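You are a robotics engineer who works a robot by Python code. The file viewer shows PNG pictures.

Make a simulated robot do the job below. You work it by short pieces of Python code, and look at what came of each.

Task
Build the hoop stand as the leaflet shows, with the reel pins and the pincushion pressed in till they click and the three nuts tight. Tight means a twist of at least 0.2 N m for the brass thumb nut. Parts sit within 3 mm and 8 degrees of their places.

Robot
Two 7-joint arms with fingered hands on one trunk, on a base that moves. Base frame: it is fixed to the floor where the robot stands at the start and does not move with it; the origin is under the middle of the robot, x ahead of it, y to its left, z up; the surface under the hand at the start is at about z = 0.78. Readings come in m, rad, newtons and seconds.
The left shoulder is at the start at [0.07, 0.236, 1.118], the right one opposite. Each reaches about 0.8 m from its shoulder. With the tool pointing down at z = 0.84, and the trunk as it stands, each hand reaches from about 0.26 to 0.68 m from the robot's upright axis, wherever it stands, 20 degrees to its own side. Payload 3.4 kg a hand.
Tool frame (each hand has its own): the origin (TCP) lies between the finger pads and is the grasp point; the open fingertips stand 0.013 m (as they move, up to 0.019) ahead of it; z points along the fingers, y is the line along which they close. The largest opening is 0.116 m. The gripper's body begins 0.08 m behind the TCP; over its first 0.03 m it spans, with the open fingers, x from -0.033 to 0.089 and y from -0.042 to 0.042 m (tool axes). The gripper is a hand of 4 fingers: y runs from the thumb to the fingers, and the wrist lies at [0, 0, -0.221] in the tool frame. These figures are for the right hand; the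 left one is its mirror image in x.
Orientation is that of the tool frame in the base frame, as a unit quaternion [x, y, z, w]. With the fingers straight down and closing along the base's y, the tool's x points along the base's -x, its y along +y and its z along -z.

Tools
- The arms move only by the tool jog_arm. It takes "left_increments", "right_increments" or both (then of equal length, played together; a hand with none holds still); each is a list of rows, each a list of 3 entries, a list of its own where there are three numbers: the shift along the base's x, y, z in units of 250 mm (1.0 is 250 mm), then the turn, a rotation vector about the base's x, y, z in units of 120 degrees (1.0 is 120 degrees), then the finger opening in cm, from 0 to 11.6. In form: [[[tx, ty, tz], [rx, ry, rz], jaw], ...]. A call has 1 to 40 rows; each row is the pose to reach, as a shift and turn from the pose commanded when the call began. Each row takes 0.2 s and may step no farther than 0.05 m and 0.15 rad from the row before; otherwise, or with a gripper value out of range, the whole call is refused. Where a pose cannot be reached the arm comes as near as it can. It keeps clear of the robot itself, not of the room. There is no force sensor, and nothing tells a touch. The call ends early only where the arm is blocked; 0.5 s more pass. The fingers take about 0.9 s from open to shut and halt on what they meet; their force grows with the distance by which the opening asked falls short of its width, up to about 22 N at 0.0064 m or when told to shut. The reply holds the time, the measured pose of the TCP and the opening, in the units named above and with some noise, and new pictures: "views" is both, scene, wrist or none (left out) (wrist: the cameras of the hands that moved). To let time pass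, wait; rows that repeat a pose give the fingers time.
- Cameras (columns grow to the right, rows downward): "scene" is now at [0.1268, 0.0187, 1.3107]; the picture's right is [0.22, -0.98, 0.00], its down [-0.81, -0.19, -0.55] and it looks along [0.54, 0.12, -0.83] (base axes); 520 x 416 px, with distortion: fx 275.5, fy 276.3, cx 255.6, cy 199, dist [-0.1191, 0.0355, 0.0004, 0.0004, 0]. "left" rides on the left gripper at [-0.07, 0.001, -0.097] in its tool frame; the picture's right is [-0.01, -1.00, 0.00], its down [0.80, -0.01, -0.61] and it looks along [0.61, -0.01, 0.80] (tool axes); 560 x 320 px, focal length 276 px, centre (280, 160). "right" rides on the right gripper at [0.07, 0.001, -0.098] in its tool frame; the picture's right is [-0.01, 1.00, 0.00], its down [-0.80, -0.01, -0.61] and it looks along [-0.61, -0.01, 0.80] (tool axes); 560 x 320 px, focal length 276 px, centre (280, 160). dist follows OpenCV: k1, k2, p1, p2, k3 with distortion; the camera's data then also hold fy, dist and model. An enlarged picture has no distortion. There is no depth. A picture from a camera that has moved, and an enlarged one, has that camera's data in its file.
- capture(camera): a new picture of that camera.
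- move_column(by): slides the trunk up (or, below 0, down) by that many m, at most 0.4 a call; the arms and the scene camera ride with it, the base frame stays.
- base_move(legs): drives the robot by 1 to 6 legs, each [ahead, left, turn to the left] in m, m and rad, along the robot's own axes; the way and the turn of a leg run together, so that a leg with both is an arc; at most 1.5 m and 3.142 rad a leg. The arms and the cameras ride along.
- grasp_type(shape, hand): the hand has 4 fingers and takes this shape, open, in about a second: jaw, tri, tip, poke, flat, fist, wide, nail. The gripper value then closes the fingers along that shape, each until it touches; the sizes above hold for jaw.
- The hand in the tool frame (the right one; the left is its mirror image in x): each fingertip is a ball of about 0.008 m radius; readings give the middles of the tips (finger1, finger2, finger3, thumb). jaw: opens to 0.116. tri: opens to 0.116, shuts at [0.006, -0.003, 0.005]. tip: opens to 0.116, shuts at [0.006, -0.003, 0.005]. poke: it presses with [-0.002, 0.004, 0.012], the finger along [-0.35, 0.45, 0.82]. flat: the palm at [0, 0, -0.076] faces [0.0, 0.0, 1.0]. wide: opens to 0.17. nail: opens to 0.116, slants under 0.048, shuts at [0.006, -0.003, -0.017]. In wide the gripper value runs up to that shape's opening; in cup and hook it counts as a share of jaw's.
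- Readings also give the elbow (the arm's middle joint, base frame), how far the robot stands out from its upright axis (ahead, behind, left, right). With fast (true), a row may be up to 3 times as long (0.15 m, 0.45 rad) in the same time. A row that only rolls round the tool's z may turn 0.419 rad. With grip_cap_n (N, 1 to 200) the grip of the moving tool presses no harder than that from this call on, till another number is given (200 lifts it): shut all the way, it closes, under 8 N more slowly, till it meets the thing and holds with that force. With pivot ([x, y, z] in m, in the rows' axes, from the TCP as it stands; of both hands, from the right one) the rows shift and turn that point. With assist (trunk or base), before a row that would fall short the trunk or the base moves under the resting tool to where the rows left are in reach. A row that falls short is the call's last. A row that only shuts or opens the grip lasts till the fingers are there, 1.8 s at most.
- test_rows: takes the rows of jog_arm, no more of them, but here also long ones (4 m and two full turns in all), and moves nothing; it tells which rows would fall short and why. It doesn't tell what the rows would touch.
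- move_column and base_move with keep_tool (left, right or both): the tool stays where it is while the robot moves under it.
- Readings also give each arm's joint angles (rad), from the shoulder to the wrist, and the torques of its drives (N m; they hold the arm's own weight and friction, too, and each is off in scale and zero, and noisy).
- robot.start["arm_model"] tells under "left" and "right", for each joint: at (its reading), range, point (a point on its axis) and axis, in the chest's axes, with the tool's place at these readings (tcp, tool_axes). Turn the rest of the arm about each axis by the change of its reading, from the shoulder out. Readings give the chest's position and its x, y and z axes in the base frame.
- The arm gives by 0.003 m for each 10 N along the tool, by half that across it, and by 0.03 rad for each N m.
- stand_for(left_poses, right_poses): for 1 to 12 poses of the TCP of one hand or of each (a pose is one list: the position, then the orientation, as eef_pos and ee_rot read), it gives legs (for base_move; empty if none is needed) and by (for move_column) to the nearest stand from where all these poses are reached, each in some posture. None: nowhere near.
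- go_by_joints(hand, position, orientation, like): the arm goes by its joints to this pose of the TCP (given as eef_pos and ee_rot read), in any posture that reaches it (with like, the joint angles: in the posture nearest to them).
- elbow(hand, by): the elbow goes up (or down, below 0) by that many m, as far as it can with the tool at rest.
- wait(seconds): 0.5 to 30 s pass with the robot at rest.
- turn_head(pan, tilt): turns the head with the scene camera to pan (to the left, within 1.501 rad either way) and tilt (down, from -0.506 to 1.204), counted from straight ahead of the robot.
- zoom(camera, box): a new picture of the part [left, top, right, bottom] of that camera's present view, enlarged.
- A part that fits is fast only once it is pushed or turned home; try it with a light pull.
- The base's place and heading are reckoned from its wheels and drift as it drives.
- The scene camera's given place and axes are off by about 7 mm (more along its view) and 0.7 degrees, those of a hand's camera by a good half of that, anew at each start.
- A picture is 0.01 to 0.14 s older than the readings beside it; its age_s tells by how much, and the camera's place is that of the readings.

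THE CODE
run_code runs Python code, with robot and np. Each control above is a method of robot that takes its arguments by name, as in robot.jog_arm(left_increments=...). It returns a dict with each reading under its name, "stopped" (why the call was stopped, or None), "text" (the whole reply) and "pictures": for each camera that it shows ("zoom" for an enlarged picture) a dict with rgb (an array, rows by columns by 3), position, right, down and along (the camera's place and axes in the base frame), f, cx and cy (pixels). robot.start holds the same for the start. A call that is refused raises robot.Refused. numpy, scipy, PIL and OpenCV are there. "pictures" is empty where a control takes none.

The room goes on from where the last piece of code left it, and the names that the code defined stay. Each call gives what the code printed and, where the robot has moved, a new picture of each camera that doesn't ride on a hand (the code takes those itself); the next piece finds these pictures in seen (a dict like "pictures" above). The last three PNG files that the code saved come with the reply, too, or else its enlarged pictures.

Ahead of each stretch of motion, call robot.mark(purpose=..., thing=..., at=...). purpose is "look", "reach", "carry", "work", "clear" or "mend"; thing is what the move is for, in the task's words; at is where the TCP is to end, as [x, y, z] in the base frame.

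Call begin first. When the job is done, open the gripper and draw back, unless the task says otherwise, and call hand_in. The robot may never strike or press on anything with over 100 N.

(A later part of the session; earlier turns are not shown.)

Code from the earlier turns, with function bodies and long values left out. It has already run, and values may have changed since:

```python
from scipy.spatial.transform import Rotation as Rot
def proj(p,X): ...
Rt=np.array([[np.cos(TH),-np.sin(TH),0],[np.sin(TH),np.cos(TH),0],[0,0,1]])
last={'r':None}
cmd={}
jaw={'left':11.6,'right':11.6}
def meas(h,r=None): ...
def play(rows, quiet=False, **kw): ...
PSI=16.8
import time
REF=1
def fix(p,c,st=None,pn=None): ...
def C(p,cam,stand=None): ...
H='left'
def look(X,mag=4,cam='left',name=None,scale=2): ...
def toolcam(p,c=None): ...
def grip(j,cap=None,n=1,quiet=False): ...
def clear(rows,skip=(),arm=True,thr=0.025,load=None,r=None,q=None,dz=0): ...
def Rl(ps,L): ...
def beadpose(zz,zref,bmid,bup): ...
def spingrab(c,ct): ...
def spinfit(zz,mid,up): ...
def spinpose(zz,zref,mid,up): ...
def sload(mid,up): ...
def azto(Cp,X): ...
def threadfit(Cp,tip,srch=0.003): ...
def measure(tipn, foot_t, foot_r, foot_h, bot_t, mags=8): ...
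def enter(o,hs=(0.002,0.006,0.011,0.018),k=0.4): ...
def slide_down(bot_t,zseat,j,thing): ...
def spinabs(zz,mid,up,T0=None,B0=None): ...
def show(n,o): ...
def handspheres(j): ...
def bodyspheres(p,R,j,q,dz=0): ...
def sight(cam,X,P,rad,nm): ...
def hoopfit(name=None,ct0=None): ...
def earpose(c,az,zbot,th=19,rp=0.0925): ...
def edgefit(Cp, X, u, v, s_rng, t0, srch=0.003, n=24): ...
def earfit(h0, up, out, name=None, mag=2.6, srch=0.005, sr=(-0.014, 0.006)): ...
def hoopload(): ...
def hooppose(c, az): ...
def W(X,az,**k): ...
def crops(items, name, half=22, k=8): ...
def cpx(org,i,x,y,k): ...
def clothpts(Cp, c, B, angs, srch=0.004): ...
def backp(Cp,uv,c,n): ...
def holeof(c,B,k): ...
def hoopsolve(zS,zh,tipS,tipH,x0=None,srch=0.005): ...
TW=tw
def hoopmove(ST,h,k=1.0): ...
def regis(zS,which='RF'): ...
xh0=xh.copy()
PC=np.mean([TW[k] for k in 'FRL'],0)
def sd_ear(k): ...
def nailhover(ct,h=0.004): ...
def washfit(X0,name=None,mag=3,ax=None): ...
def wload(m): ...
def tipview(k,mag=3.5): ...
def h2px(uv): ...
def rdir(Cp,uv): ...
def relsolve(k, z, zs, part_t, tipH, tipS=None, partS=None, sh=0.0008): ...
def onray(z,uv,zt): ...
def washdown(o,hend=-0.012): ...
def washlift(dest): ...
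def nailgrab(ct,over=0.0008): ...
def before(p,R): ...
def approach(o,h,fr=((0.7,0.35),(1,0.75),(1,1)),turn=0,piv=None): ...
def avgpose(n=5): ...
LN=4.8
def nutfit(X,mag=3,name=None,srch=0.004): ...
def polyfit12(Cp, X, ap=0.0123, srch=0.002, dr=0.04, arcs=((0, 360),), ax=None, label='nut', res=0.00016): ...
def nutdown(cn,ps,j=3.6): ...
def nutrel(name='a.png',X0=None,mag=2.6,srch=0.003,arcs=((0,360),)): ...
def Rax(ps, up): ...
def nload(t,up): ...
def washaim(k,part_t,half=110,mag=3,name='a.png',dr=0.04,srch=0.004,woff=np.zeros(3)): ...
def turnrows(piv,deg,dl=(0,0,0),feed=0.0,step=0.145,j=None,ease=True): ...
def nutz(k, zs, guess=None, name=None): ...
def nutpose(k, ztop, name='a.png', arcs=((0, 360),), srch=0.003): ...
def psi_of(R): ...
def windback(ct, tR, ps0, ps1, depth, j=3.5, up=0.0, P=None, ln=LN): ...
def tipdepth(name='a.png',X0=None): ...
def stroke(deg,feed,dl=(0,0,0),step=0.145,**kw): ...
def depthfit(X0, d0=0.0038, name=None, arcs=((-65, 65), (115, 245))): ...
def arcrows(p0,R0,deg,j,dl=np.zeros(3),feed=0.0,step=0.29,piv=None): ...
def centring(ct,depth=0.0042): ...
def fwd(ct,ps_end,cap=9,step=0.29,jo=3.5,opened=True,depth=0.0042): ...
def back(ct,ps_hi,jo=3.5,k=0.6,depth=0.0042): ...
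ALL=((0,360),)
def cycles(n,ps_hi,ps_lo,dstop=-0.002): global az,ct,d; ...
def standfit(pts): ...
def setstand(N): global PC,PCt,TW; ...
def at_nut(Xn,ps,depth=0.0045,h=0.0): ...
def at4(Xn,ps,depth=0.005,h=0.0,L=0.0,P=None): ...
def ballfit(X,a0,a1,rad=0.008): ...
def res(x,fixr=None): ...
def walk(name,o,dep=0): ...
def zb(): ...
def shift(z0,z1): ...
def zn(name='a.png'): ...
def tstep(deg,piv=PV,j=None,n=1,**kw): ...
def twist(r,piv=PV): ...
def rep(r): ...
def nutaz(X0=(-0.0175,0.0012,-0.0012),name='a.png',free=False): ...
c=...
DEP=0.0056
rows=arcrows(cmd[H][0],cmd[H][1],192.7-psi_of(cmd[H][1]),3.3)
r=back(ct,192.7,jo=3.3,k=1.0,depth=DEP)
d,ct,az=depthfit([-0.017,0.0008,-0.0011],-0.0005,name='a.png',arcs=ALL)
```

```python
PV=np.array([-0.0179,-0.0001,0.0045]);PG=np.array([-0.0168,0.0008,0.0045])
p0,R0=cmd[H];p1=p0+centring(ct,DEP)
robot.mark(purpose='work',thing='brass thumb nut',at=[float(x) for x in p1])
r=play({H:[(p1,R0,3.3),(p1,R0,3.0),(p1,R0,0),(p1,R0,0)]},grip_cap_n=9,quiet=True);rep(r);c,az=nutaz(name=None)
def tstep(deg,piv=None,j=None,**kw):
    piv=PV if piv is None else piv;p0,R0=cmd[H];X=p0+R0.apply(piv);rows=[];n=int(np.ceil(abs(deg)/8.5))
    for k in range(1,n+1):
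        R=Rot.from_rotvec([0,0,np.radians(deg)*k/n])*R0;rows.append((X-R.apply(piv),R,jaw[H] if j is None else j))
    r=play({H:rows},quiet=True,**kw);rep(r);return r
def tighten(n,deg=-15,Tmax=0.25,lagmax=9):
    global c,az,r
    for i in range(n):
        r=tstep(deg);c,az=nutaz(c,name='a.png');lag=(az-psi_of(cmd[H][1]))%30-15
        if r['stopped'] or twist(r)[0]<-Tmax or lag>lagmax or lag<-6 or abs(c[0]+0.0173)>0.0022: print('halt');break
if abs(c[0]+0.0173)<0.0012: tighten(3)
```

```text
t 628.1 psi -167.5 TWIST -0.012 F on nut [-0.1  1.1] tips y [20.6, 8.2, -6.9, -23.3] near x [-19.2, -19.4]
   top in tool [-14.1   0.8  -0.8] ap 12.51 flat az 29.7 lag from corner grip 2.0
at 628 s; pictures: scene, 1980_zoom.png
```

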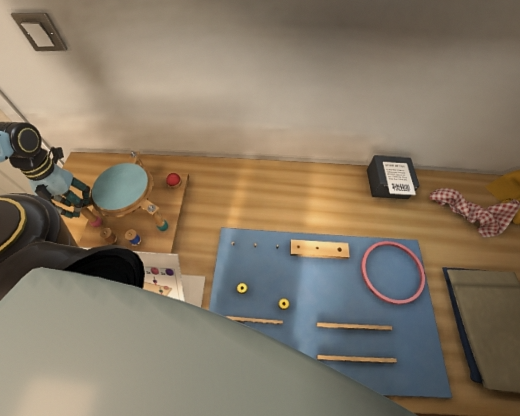

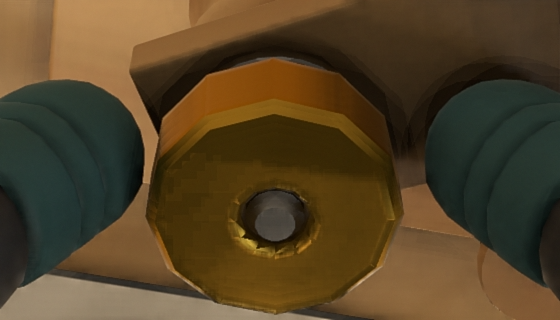

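```python
PV=np.array([-0.0190,0.0001,0.0045])
p0,R0=cmd[H];p1=p0+R0.apply([c[0]+0.0170,0,0])
r=play({H:[(p1,R0,3.0),(p1,R0,3.0),(p1,R0,0),(p1,R0,0)]},grip_cap_n=9,quiet=True);rep(r);c,az=nutaz(name='b.png')
if abs(c[0]+0.0173)<0.0013: tighten(3)
```

```text
t 630.0 psi -167.5 TWIST -0.062 F on nut [0.4 0.7] tips y [13.4, 4.5, -3.6, -15.2] near x [-19.1, -18.1]
   top in tool [-18.    0.7  -0.6] ap 12.38 flat az 29.8 lag from corner grip 2.1
t 631.6 psi 177.6 TWIST -0.106 F on nut [1.1 1.3] tips y [15.5, 5.5, -3.4, -14.3] near x [-18.9, -19.0]
   top in tool [-17.2   0.6  -1.1] ap 12.55 flat az 16.5 lag from corner grip 3.8
t 633.4 psi 162.7 TWIST -0.058 F on nut [-0.8  0.6] tips y [14.5, 7.1, -1.2, -15.1] near x [-19.4, -19.2]
   top in tool [-18.4   0.6  -0.1] ap 12.24 flat az 1.7 lag from corner grip 4.0
t 634.9 psi 147.5 TWIST -0.007 F on nut [0.8 1.1] tips y [14.5, 2.8, -5.6, -15.1] near x [-19.4, -19.2]
   top in tool [-18.1   0.2  -0.3] ap 12.33 flat az 20.2 lag from corner grip 7.5
at 635 s; pictures: scene, b.png, a.png
```

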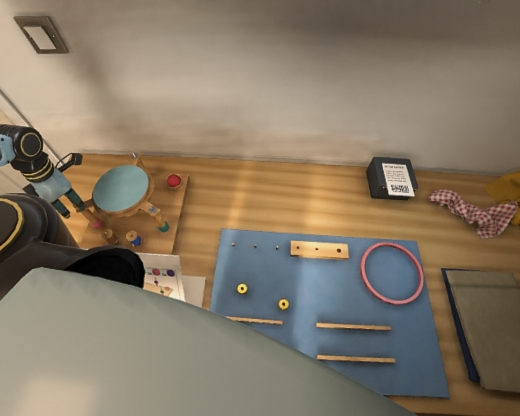

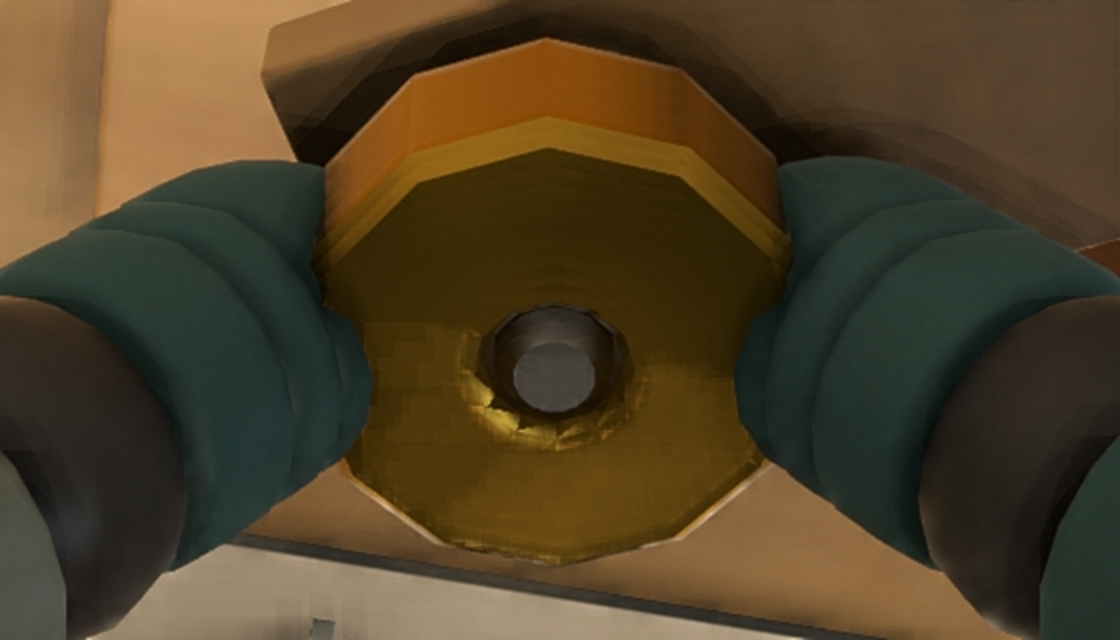

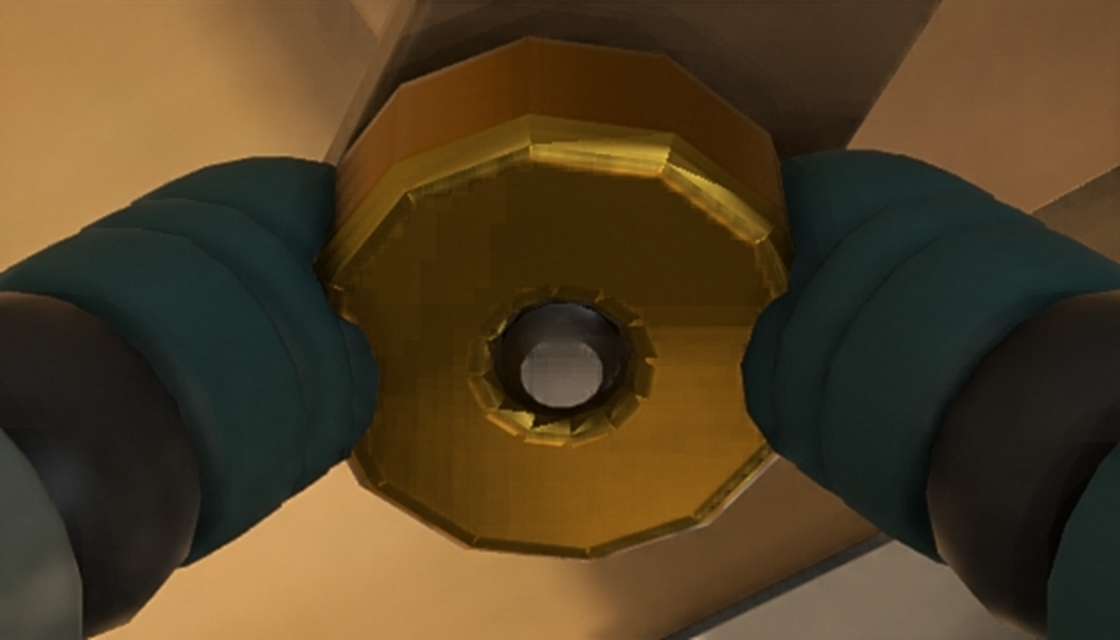

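```python
tighten(3,-6,lagmax=11);print(r['left_joint torques'])
```

```text
t 635.7 psi 141.6 TWIST -0.052 F on nut [1.4 1. ] tips y [14.5, 3.0, -6.4, -15.1] near x [-19.4, -19.2]
   top in tool [-18.2   0.6  -0.6] ap 12.4 flat az 16.3 lag from corner grip 9.6
t 636.7 psi 135.8 TWIST -0.051 F on nut [ 6.8 -4.3] tips y [12.9, 1.5, -6.1, -14.6] near x [-19.4, -18.8]
   top in tool [-22.3   2.3  -1.5] ap 12.56 flat az 13.1 lag from corner grip 12.4
halt
[1.45, -1.15, 5.73, 1.64, 0.71, 1.63, -0.02]
at 637 s; pictures: scene, a.png
```

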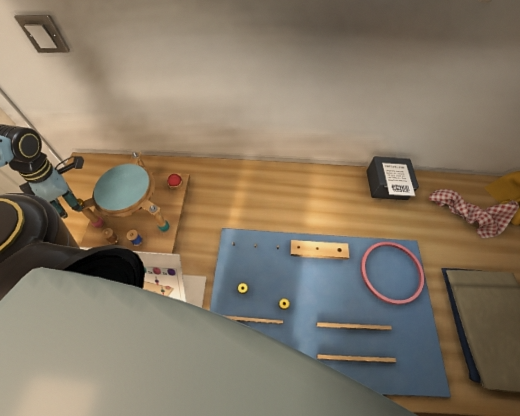

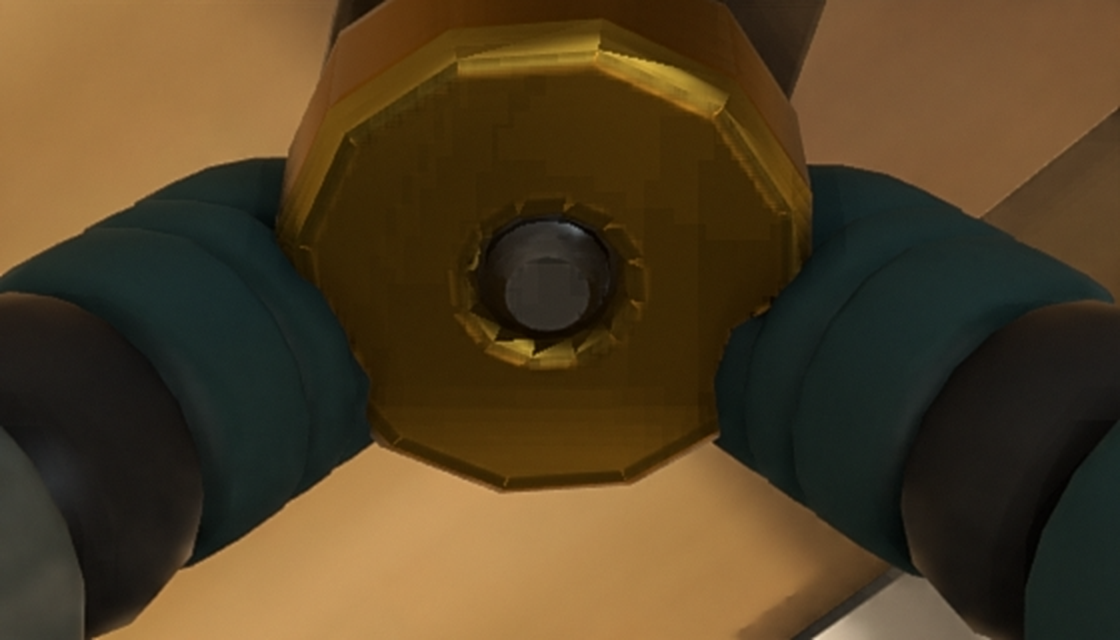

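```python
r=grip(3.3,quiet=True);rep(r);r_free=r
d,ct,az=depthfit([-0.019,0.001,-0.001],-0.0008,name='a.png',arcs=ALL);d,ct,az=depthfit(ct,-0.0008,name='a.png',arcs=ALL)
zS=look(PC-[0,0,0.02],3,'scene','b.png',2);Cs=fix(C(zS,'scene',REF),np.zeros(6),None,xh0[12:18])
print({k:np.round(np.array(proj(Cs,v))*2,1) for k,v in TW.items()})
```

```text
t 639.2 psi 135.8 TWIST -0.018 F on nut [-0.4  0.2] tips y [25.1, 25.1, -23.2, -25.1] near x [-19.4, -18.9]
tip depth -0.2 (score 1.27 ) top in tool [-15.7   0.3   0.1] ap 12.33 flat az 21.2 hand 135.7 lag 5.6
tip depth -0.15 (score 1.32 ) top in tool [-16.4  -0.   -0.8] ap 12.77 flat az 21.8 hand 135.7 lag 6.2
{'F': array([606.6, 211.9]), 'R': array([711. , 512.6]), 'L': array([271.4, 492.2])}
at 639 s; pictures: scene, a.png, b.png
```

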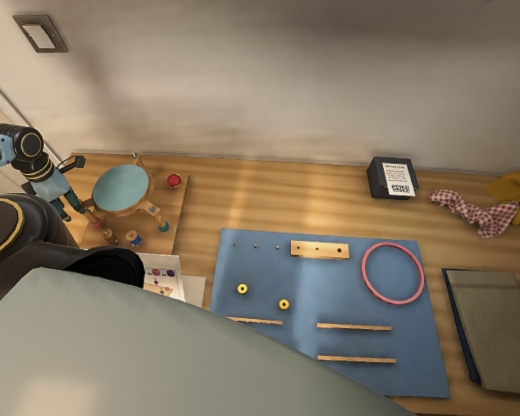

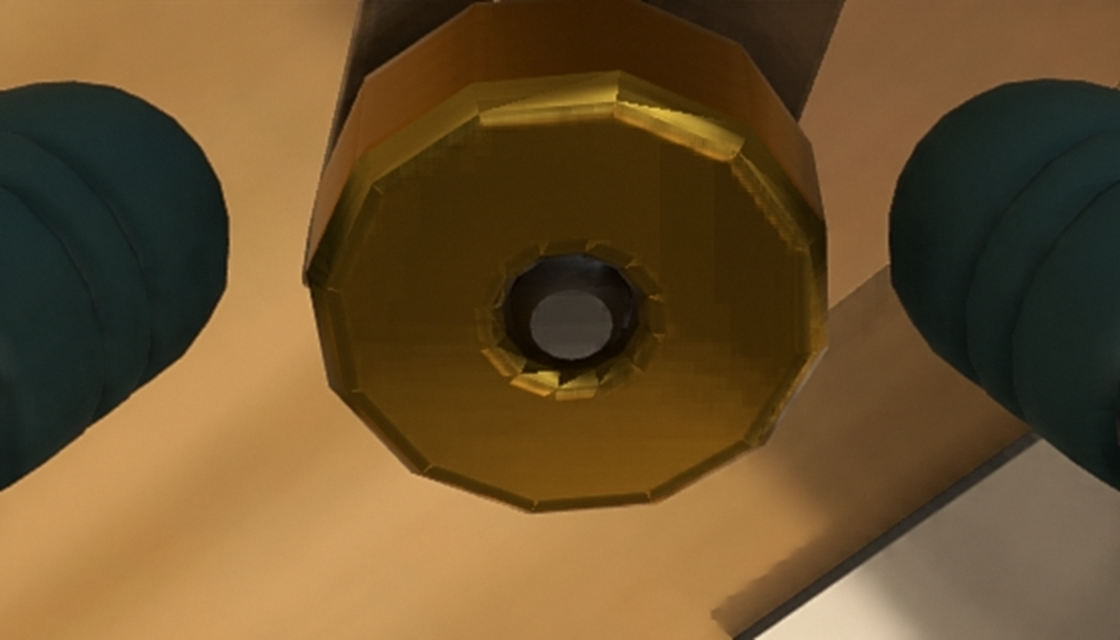

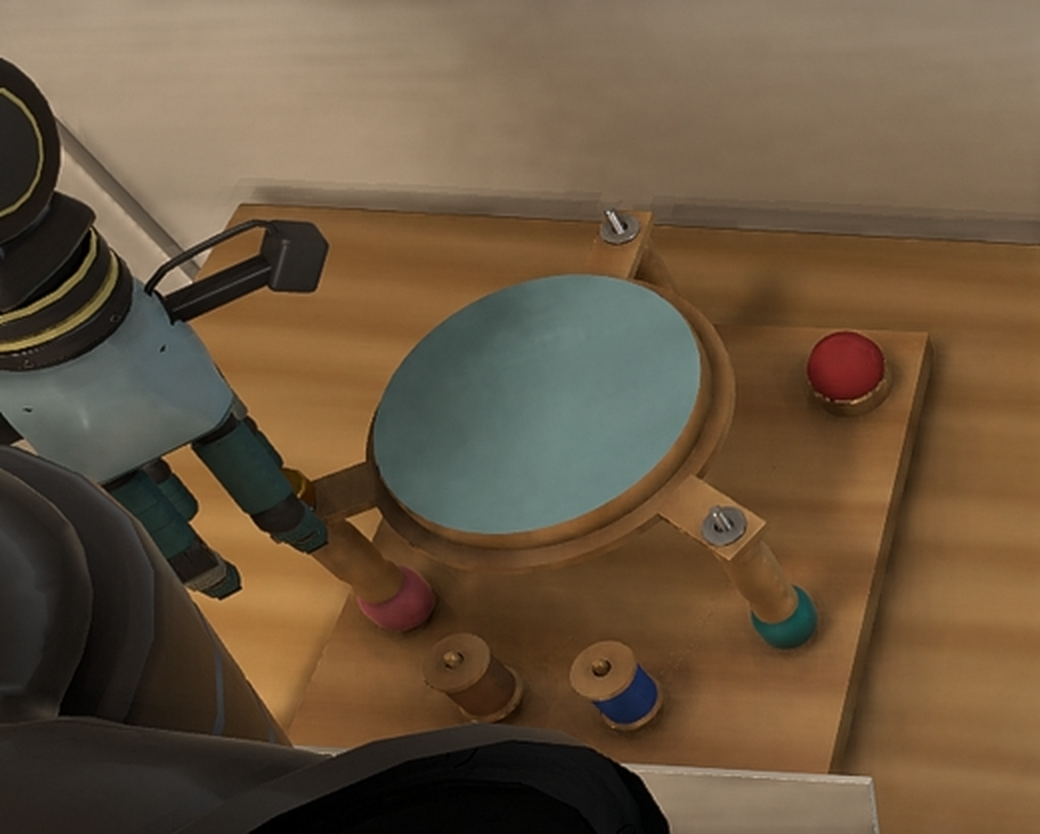

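```python
PG=np.array([-0.0169,0.0008,0.0045])
def regrip_pose(ct,az,ps_near,k=0.9):
    p0,R0=cmd[H];ps=az+15+30*np.round((ps_near-az-15)/30);X=p0+R0.apply(PV)+centring(ct,DEP)*k
    R=Rl(ps,LN);return X-R.apply(PV),R,ps
def towards(p1,R1,j,step=0.14):
    p0,R0=cmd[H];rv=(R1*R0.inv()).as_rotvec();n=max(1,int(np.ceil(np.linalg.norm(rv)/step)));X0=p0+R0.apply(PV);X1=p1+R1.apply(PV);rows=[]
    for i in range(1,n+1):
        R=Rot.from_rotvec(rv*i/n)*R0;rows.append((X0+(X1-X0)*min(1,i/max(1,n-1))-R.apply(PV),R,j))
    return rows
def burst(cap,deg=-25.5,nclose=2,jo=3.3):
    # close on the corners, twist quickly, open straight away
    p0,R0=cmd[H];X=p0+R0.apply(PV);n=int(np.ceil(abs(deg)/25.6));rows=[(p0,R0,0)]*nclose
    robot.mark(purpose='work',thing='brass thumb nut',at=[float(x) for x in p0])
    r=play({H:rows},grip_cap_n=cap,quiet=True);ft=np.array(r['left_fingertips'])
    for i in range(3):
        if ft[0,1]-ft[3,1]<0.0325: break
        r=play({H:[(p0,R0,0)]},quiet=True);ft=np.array(r['left_fingertips'])
    rep(r);c,az0=nutaz(name='b.png');rows=[]
    if abs(c[0]+0.0173)>0.002: print('off centre, no twist');r=grip(jo,quiet=True);return az0,None
    for i in range(1,n+1):
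        R=Rot.from_rotvec([0,0,np.radians(deg)*i/n])*R0;rows.append((X-R.apply(PV),R,0))
    R2=Rot.from_rotvec([0,0,np.radians(-1.5)])*R;rows.append((X-R2.apply(PV),R2,jo))
    r=play({H:rows},fast=True,quiet=True);rep(r);return az0,r
p1,R1,ps=regrip_pose(ct,az,145);print(ps)
robot.mark(purpose='work',thing='brass thumb nut',at=[float(x) for x in p1])
r=play({H:towards(p1,R1,3.3)},quiet=True);c,az=nutaz(name='a.png')
```

```text
156.81878346371568
   top in tool [-17.5   0.2  -0.9] ap 12.47 flat az 21.5 lag from corner grip -0.3
at 641 s; pictures: scene, a.png
```

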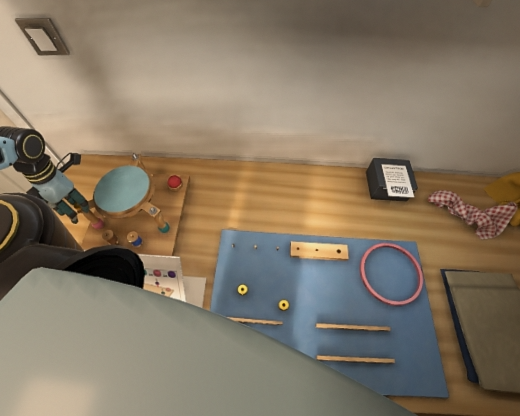

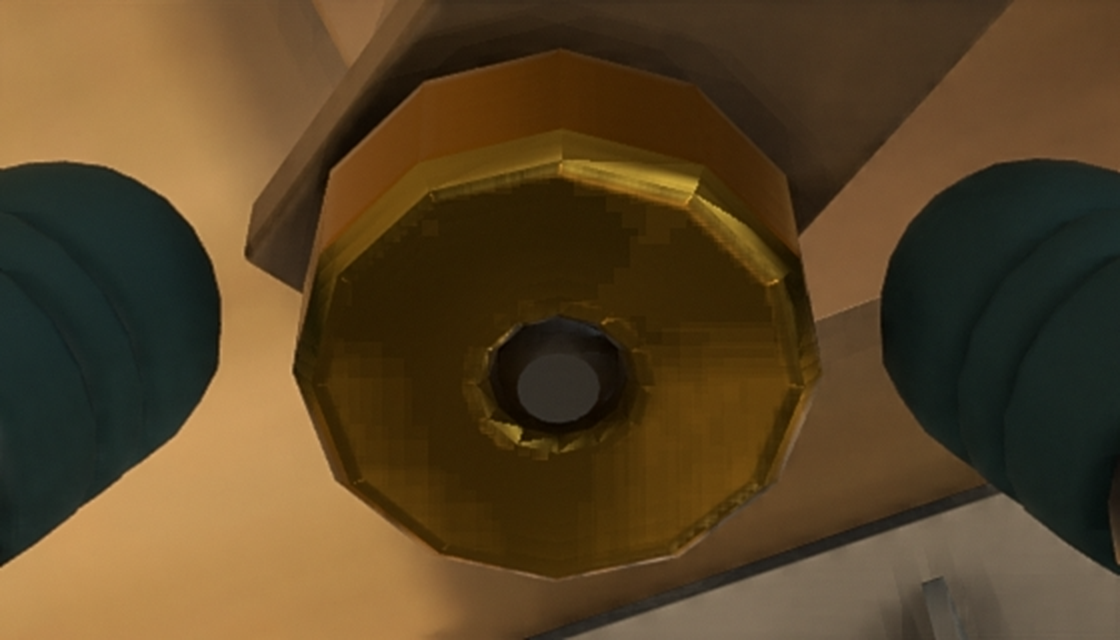

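```python
az0,r=burst(12);c,az=nutaz(name='a.png');print('advance',round((az0-az+3)%30-3,1))
```

```text
t 643.1 psi 156.8 TWIST -0.026 F on nut [0.3 0.2] tips y [17.3, 5.6, -4.1, -17.9] near x [-18.6, -19.3]
   top in tool [-17.3   0.4  -0.8] ap 12.45 flat az 21.5 lag from corner grip -0.3
t 644.2 psi 129.7 TWIST 0.01 F on nut [-0.1  0.1] tips y [26.3, 22.3, -22.1, -26.1] near x [-19.1, -18.9]
   top in tool [-17.8   0.7  -1.5] ap 12.63 flat az 21.6 lag from corner grip -3.2
advance -0.1
at 644 s; pictures: scene, b.png, a.png
```

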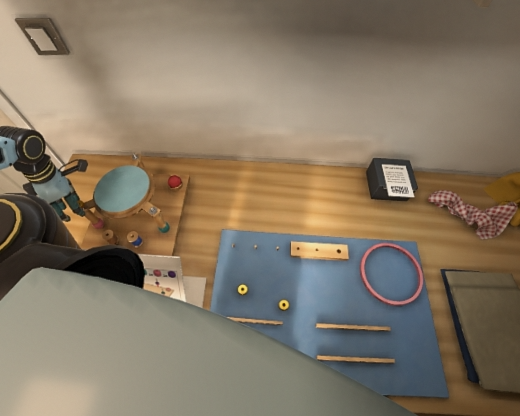

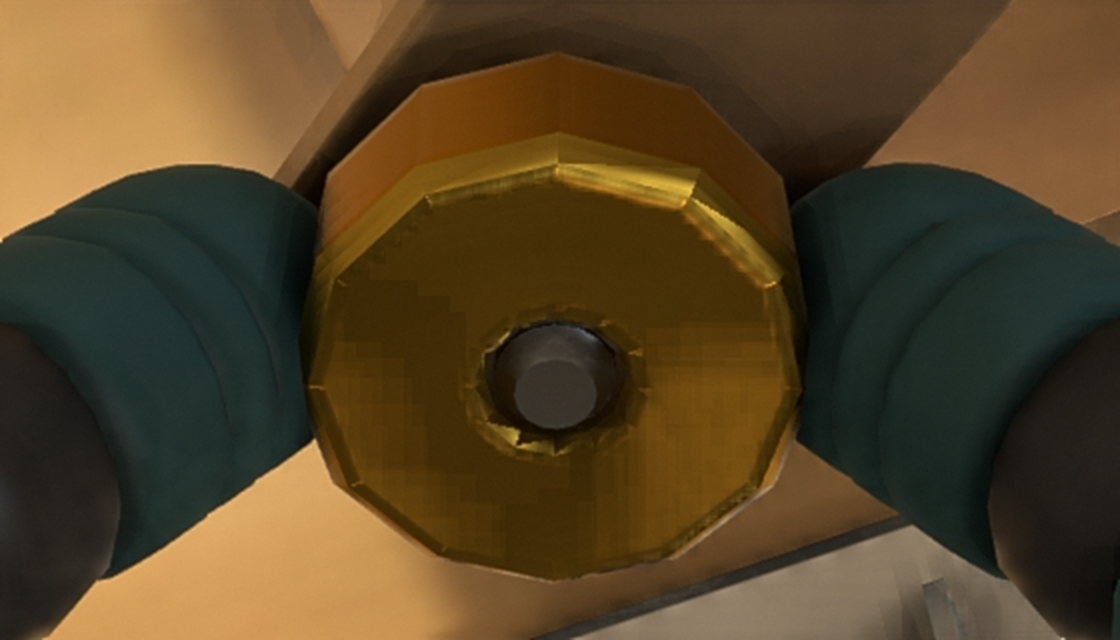

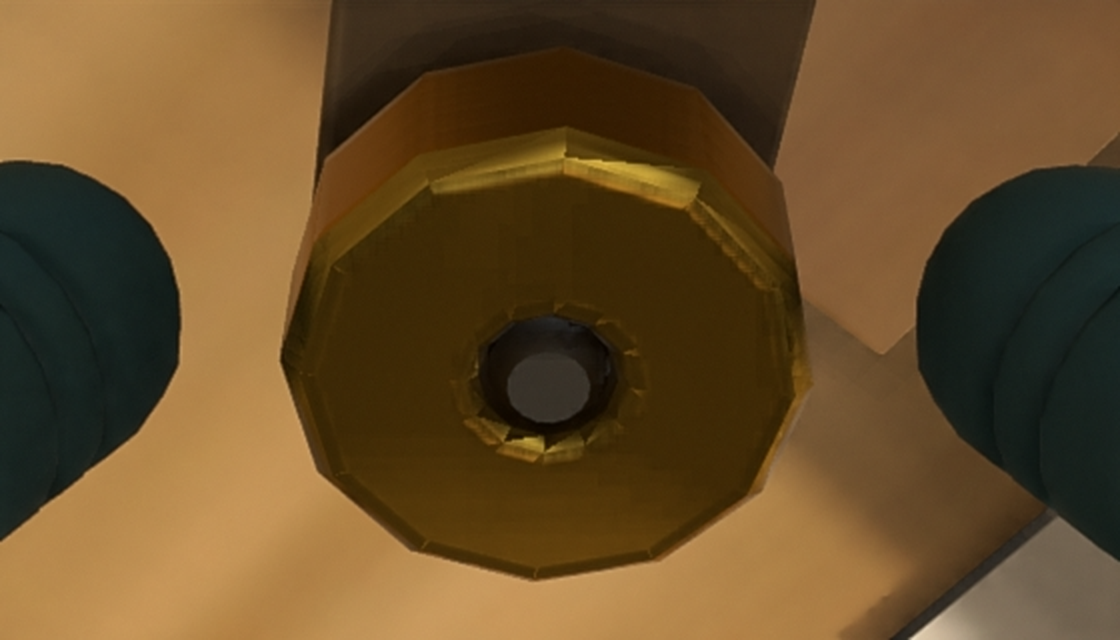

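```python
def burst(cap,deg=-25.5,nclose=3,jo=3.3,hold=1,amax=0.031):
    p0,R0=cmd[H];X=p0+R0.apply(PV);n=int(np.ceil(abs(deg)/25.6));rows=[(p0,R0,0)]*nclose
    robot.mark(purpose='work',thing='brass thumb nut',at=[float(x) for x in p0])
    r=play({H:rows},grip_cap_n=cap,quiet=True);ft=np.array(r['left_fingertips'])
    for i in range(4):
        print('   ',r['time_s'],(ft[:,1]*1000).round(1))
        if ft[0,1]-ft[3,1]<amax: break
        r=play({H:[(p0,R0,0)]*2},quiet=True);ft=np.array(r['left_fingertips'])
    rep(r);c,az0=nutaz(name='b.png');rows=[]
    if abs(c[0]+0.0173)>0.0022: print('off centre, no twist');r=grip(jo,quiet=True);return az0,r
    for i in range(1,n+1):
        R=Rot.from_rotvec([0,0,np.radians(deg)*i/n])*R0;rows.append((X-R.apply(PV),R,0))
    for i in range(hold+1):
        R=Rot.from_rotvec([0,0,np.radians(-1.5)])*R;rows.append((X-R.apply(PV),R,0 if i<hold else jo))
    r=play({H:rows},fast=True,quiet=True);rep(r);return az0,r
az0,r=burst(12);c,az=nutaz(name='a.png');print('advance',round((az0-az+3)%30-3,1))
```

```text
645.8 [ 20.8   5.9  -7.9 -20.6]
    646.9 [ 18.3   5.2  -5.4 -18.5]
    647.3 [ 18.3   5.2  -5.4 -18.5]
    647.8 [ 18.3   5.2  -5.4 -18.5]
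t 648.3 psi 129.7 TWIST 0.007 F on nut [-0.4 -0. ] tips y [18.3, 5.2, -5.4, -18.5] near x [-18.6, -18.1]
   top in tool [-17.1   0.7  -1.4] ap 12.6 flat az 22.2 lag from corner grip -2.6
t 649.5 psi 101.4 TWIST 0.012 F on nut [-0.1  0. ] tips y [26.1, 15.9, -16.9, -26.9] near x [-18.4, -18.5]
   top in tool [-17.7   1.5  -1. ] ap 12.5 flat az 21.6 lag from corner grip -4.7
advance 0.6
at 649 s; pictures: scene, b.png, a.png
```

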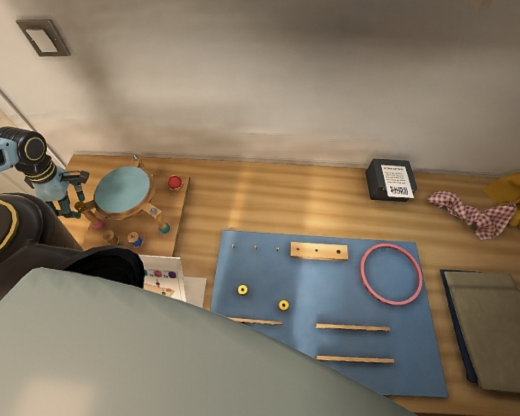

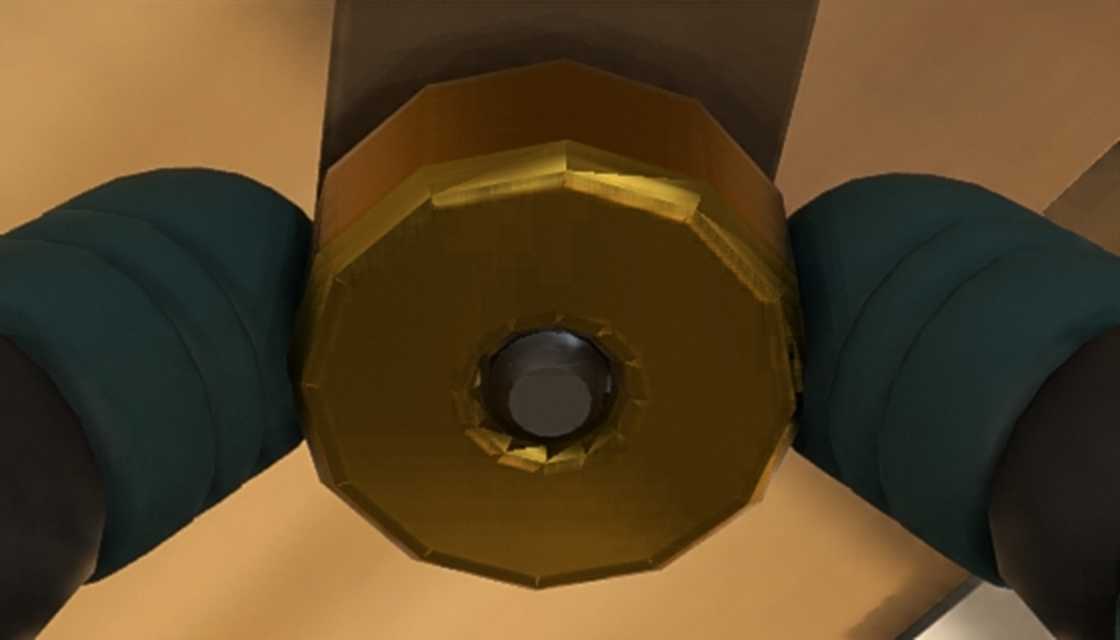

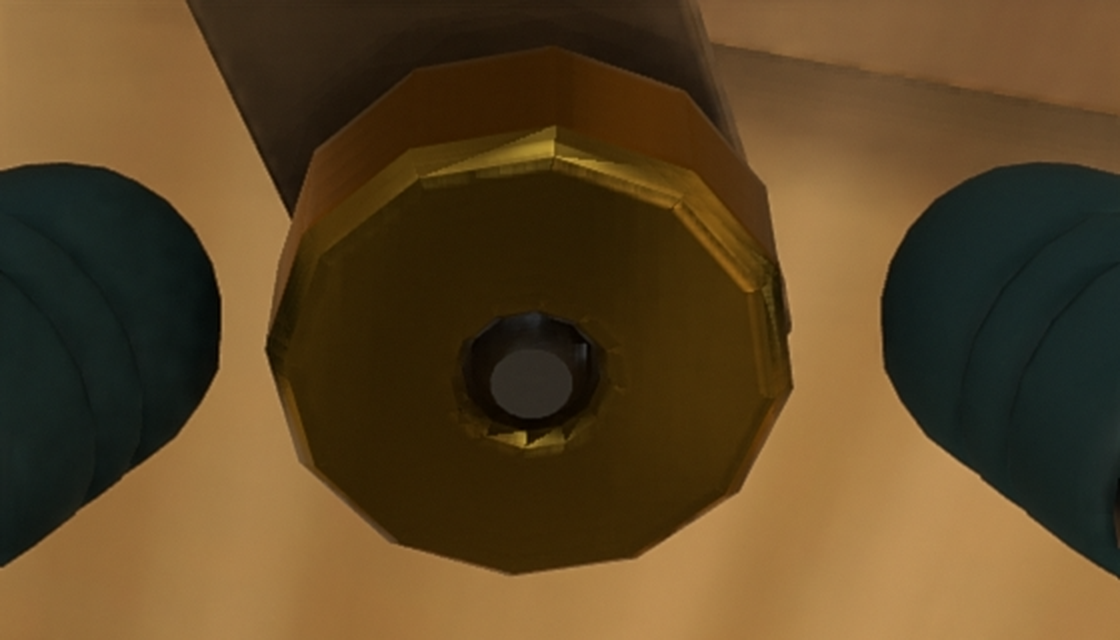

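```python
p0,R0=cmd[H];p1=p0+R0.apply([-0.0003,0.0007,0])
robot.mark(purpose='work',thing='brass thumb nut',at=[float(x) for x in p1])
r=play({H:[(p1,R0,0)]*5},grip_cap_n=6,quiet=True);rep(r);c,az=nutaz(name=None)
xt=(R0.apply([1,0,0])@Rt)[:2];F0=twist(r)[1]
p2=p1+R0.apply([-0.004,0,0])*[1,1,0]
r=play({H:[((p1+p2)/2,R0,0),(p2,R0,0)]},quiet=True);rep(r);print('Fx',(twist(r)[1]-F0)@xt);c,az=nutaz(name='b.png')
r=robot.wait(seconds=1.5);last['r']=r;rep(r);print('Fx',(twist(r)[1]-F0)@xt);c,az=nutaz(c,name='a.png')
```

```text
t 651.2 psi 101.4 TWIST 0.011 F on nut [0.4 0.2] tips y [19.3, 6.3, -6.6, -19.0] near x [-18.9, -19.0]
   top in tool [-16.8   0.7  -1.6] ap 12.66 flat az 21.7 lag from corner grip -4.7
t 651.9 psi 101.5 TWIST 0.012 F on nut [ 0.9 -2.1] tips y [19.3, 6.3, -6.6, -19.0] near x [-18.9, -19.0]
Fx -2.3451459489149267
   top in tool [-15.5   0.7  -1.4] ap 12.65 flat az 21.7 lag from corner grip -4.7
t 653.4 psi 101.4 TWIST -0.013 F on nut [ 0.7 -0. ] tips y [19.3, 6.3, -7.0, -19.0] near x [-18.9, -19.0]
Fx -0.2540960701141672
   top in tool [-13.7   0.5  -1.1] ap 12.57 flat az 21.5 lag from corner grip -4.8
at 653 s; pictures: scene, b.png, a.png
```

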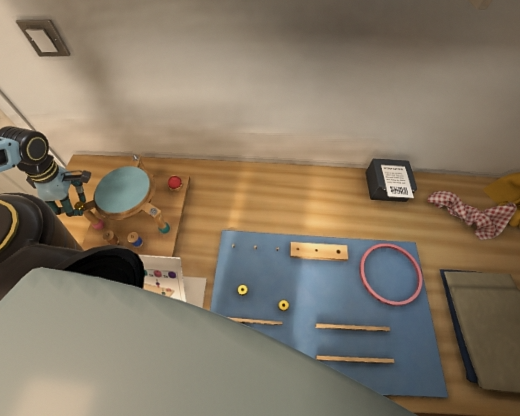

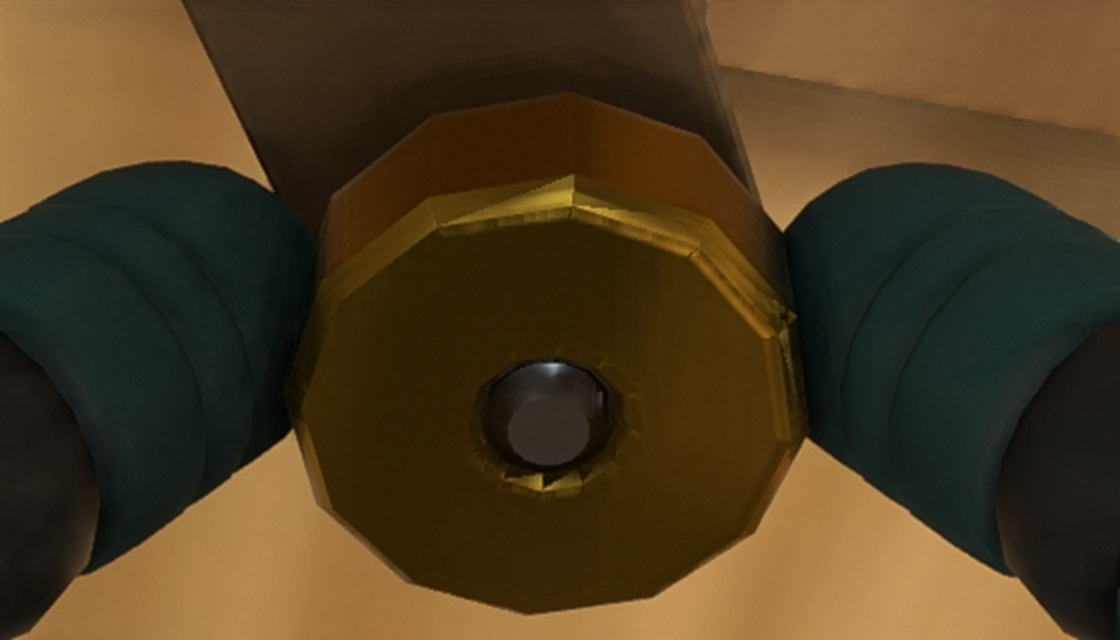

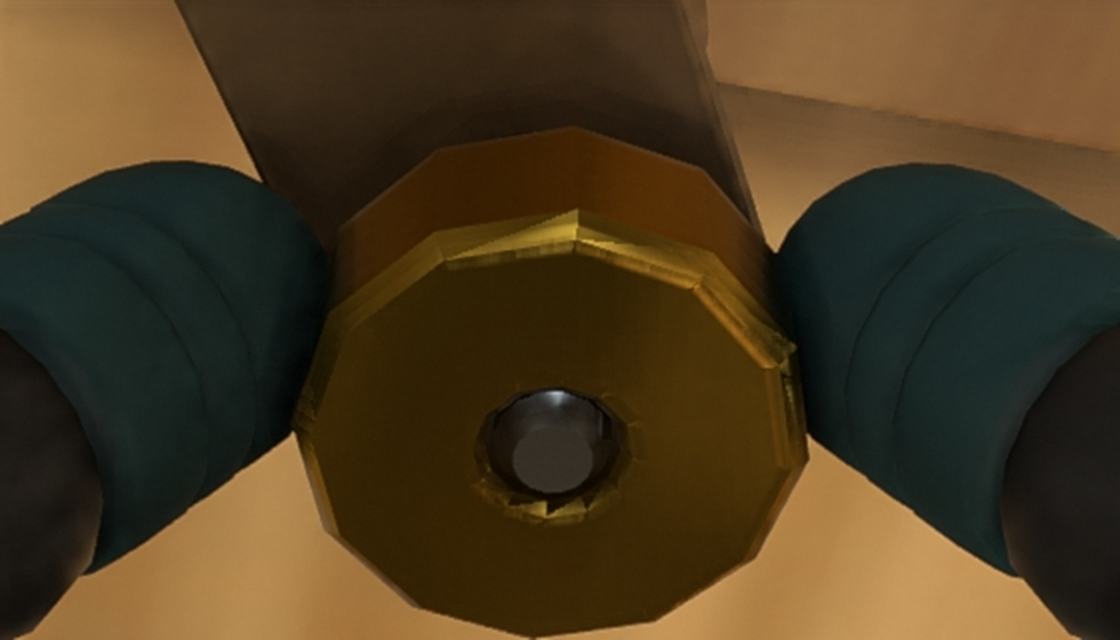

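```python
p1,R1,ps=regrip_pose(c,az-1,125,k=1.0);print(ps)
robot.mark(purpose='work',thing='brass thumb nut',at=[float(x) for x in p1])
r=play({H:[(cmd[H][0],cmd[H][1],3.3)]+towards(p1,R1,3.3)},quiet=True);time.sleep(0.3);c,az=nutaz(name='a.png')
if abs(c[0]+0.0172)<0.0009 and abs(c[1]-0.0008)<0.0012:
    az0,r=burst(200,nclose=3);c,az=nutaz(name='a.png');print('advance',round((az0-az+3)%30-3,1))
```

```text
125.5444390232378
   top in tool [-16.2   1.1  -1.2] ap 12.59 flat az 21.8 lag from corner grip 1.2
at 656 s; pictures: scene, a.png
```

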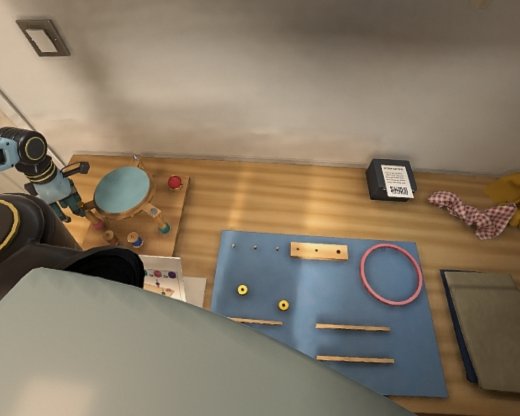

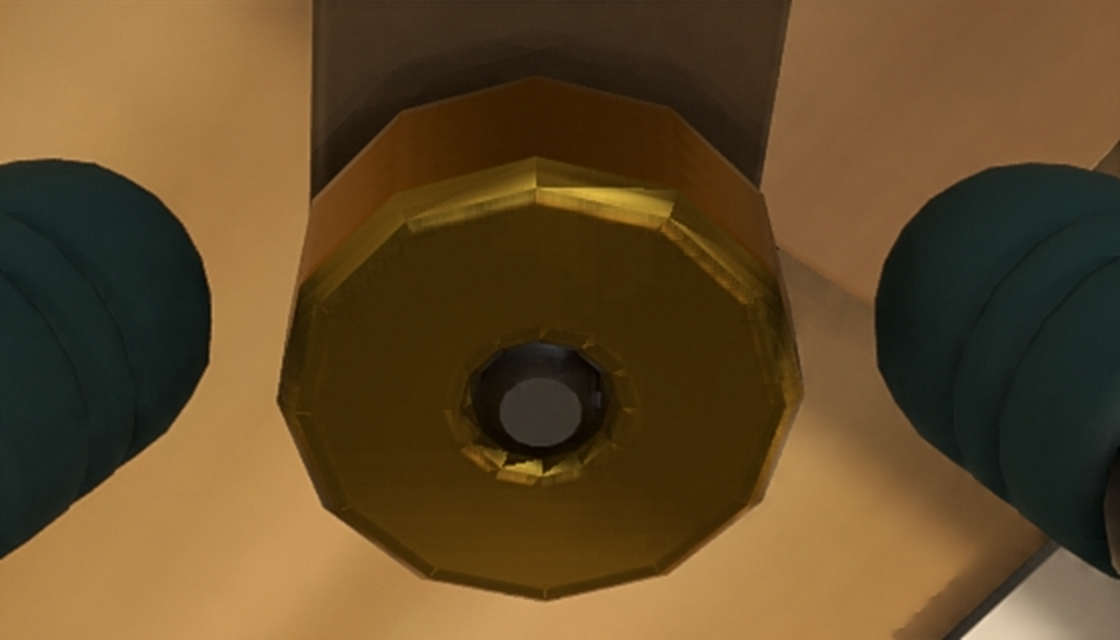

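```python
cmd[H]=(cmd[H][0]+cmd[H][1].apply([0.0007,0.0002,0]),cmd[H][1]) if False else cmd[H]
az0,r=burst(200,nclose=3);c,az=nutaz(name='a.png');print('advance',round((az0-az+3)%30-3,1))
```

```text
657.2 [ 20.2   8.   -8.1 -18.7]
    658.1 [ 18.7   5.   -5.8 -16.8]
    658.6 [ 18.7   5.   -5.8 -16.8]
    659.1 [ 18.7   5.   -5.8 -16.8]
t 659.6 psi 125.4 TWIST 0.038 F on nut [0.3 0.6] tips y [18.7, 5.0, -5.8, -16.8] near x [-19.1, -18.0]
   top in tool [-16.    1.3  -1.5] ap 12.67 flat az 22.0 lag from corner grip 1.4
t 660.9 psi 97.0 TWIST 0.003 F on nut [-0.2  0.2] tips y [26.6, 21.1, -21.5, -26.6] near x [-18.7, -18.9]
   top in tool [-16.6   1.2  -1.5] ap 12.66 flat az 21.6 lag from corner grip -0.4
advance 0.4
at 661 s; pictures: scene, b.png, a.png
```

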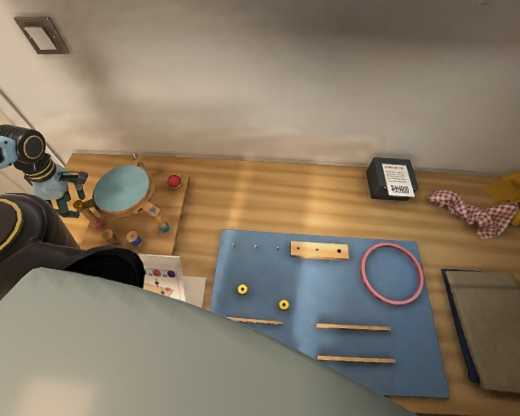

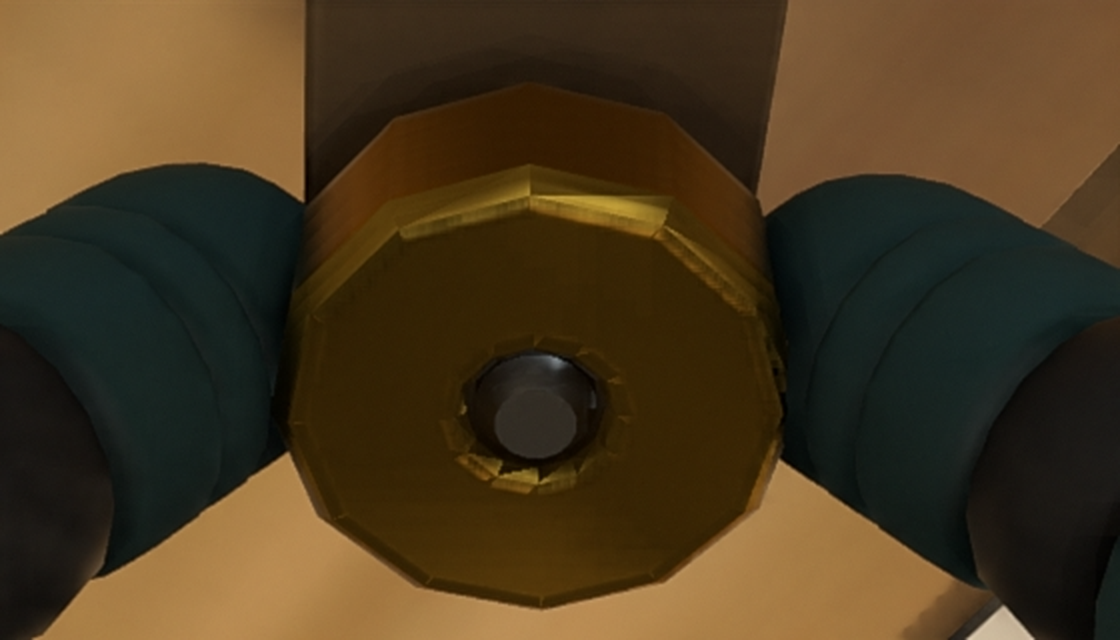

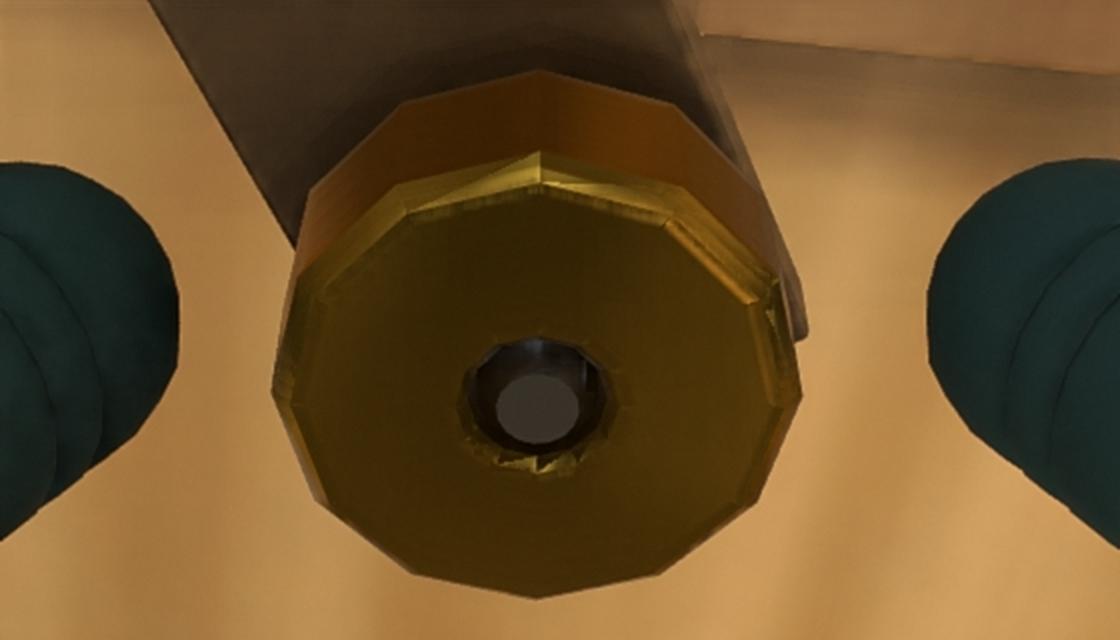

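```python
p0,R0=cmd[H];robot.mark(purpose='work',thing='brass thumb nut',at=[float(x) for x in p0])
r=play({H:[(p0,R0,1.0)]*3},quiet=True);rep(r);c,az=nutaz(name='b.png')
if abs(c[0]+0.0170)<0.0016:
    r=tstep(-6);c,az=nutaz(name='a.png')
```

```text
t 662.1 psi 97.0 TWIST 0.034 F on nut [0.2 1. ] tips y [17.6, 5.3, -5.4, -17.7] near x [-18.9, -19.1]
   top in tool [-15.9   1.2  -1.4] ap 12.63 flat az 21.8 lag from corner grip -0.2
t 662.9 psi 90.7 TWIST 0.03 F on nut [0.5 0. ] tips y [14.1, 5.8, -1.6, -14.5] near x [-19.3, -18.9]
   top in tool [-16.5   0.8  -0.7] ap 12.44 flat az 28.3 lag from corner grip 12.3
at 663 s; pictures: scene, b.png, a.png
```

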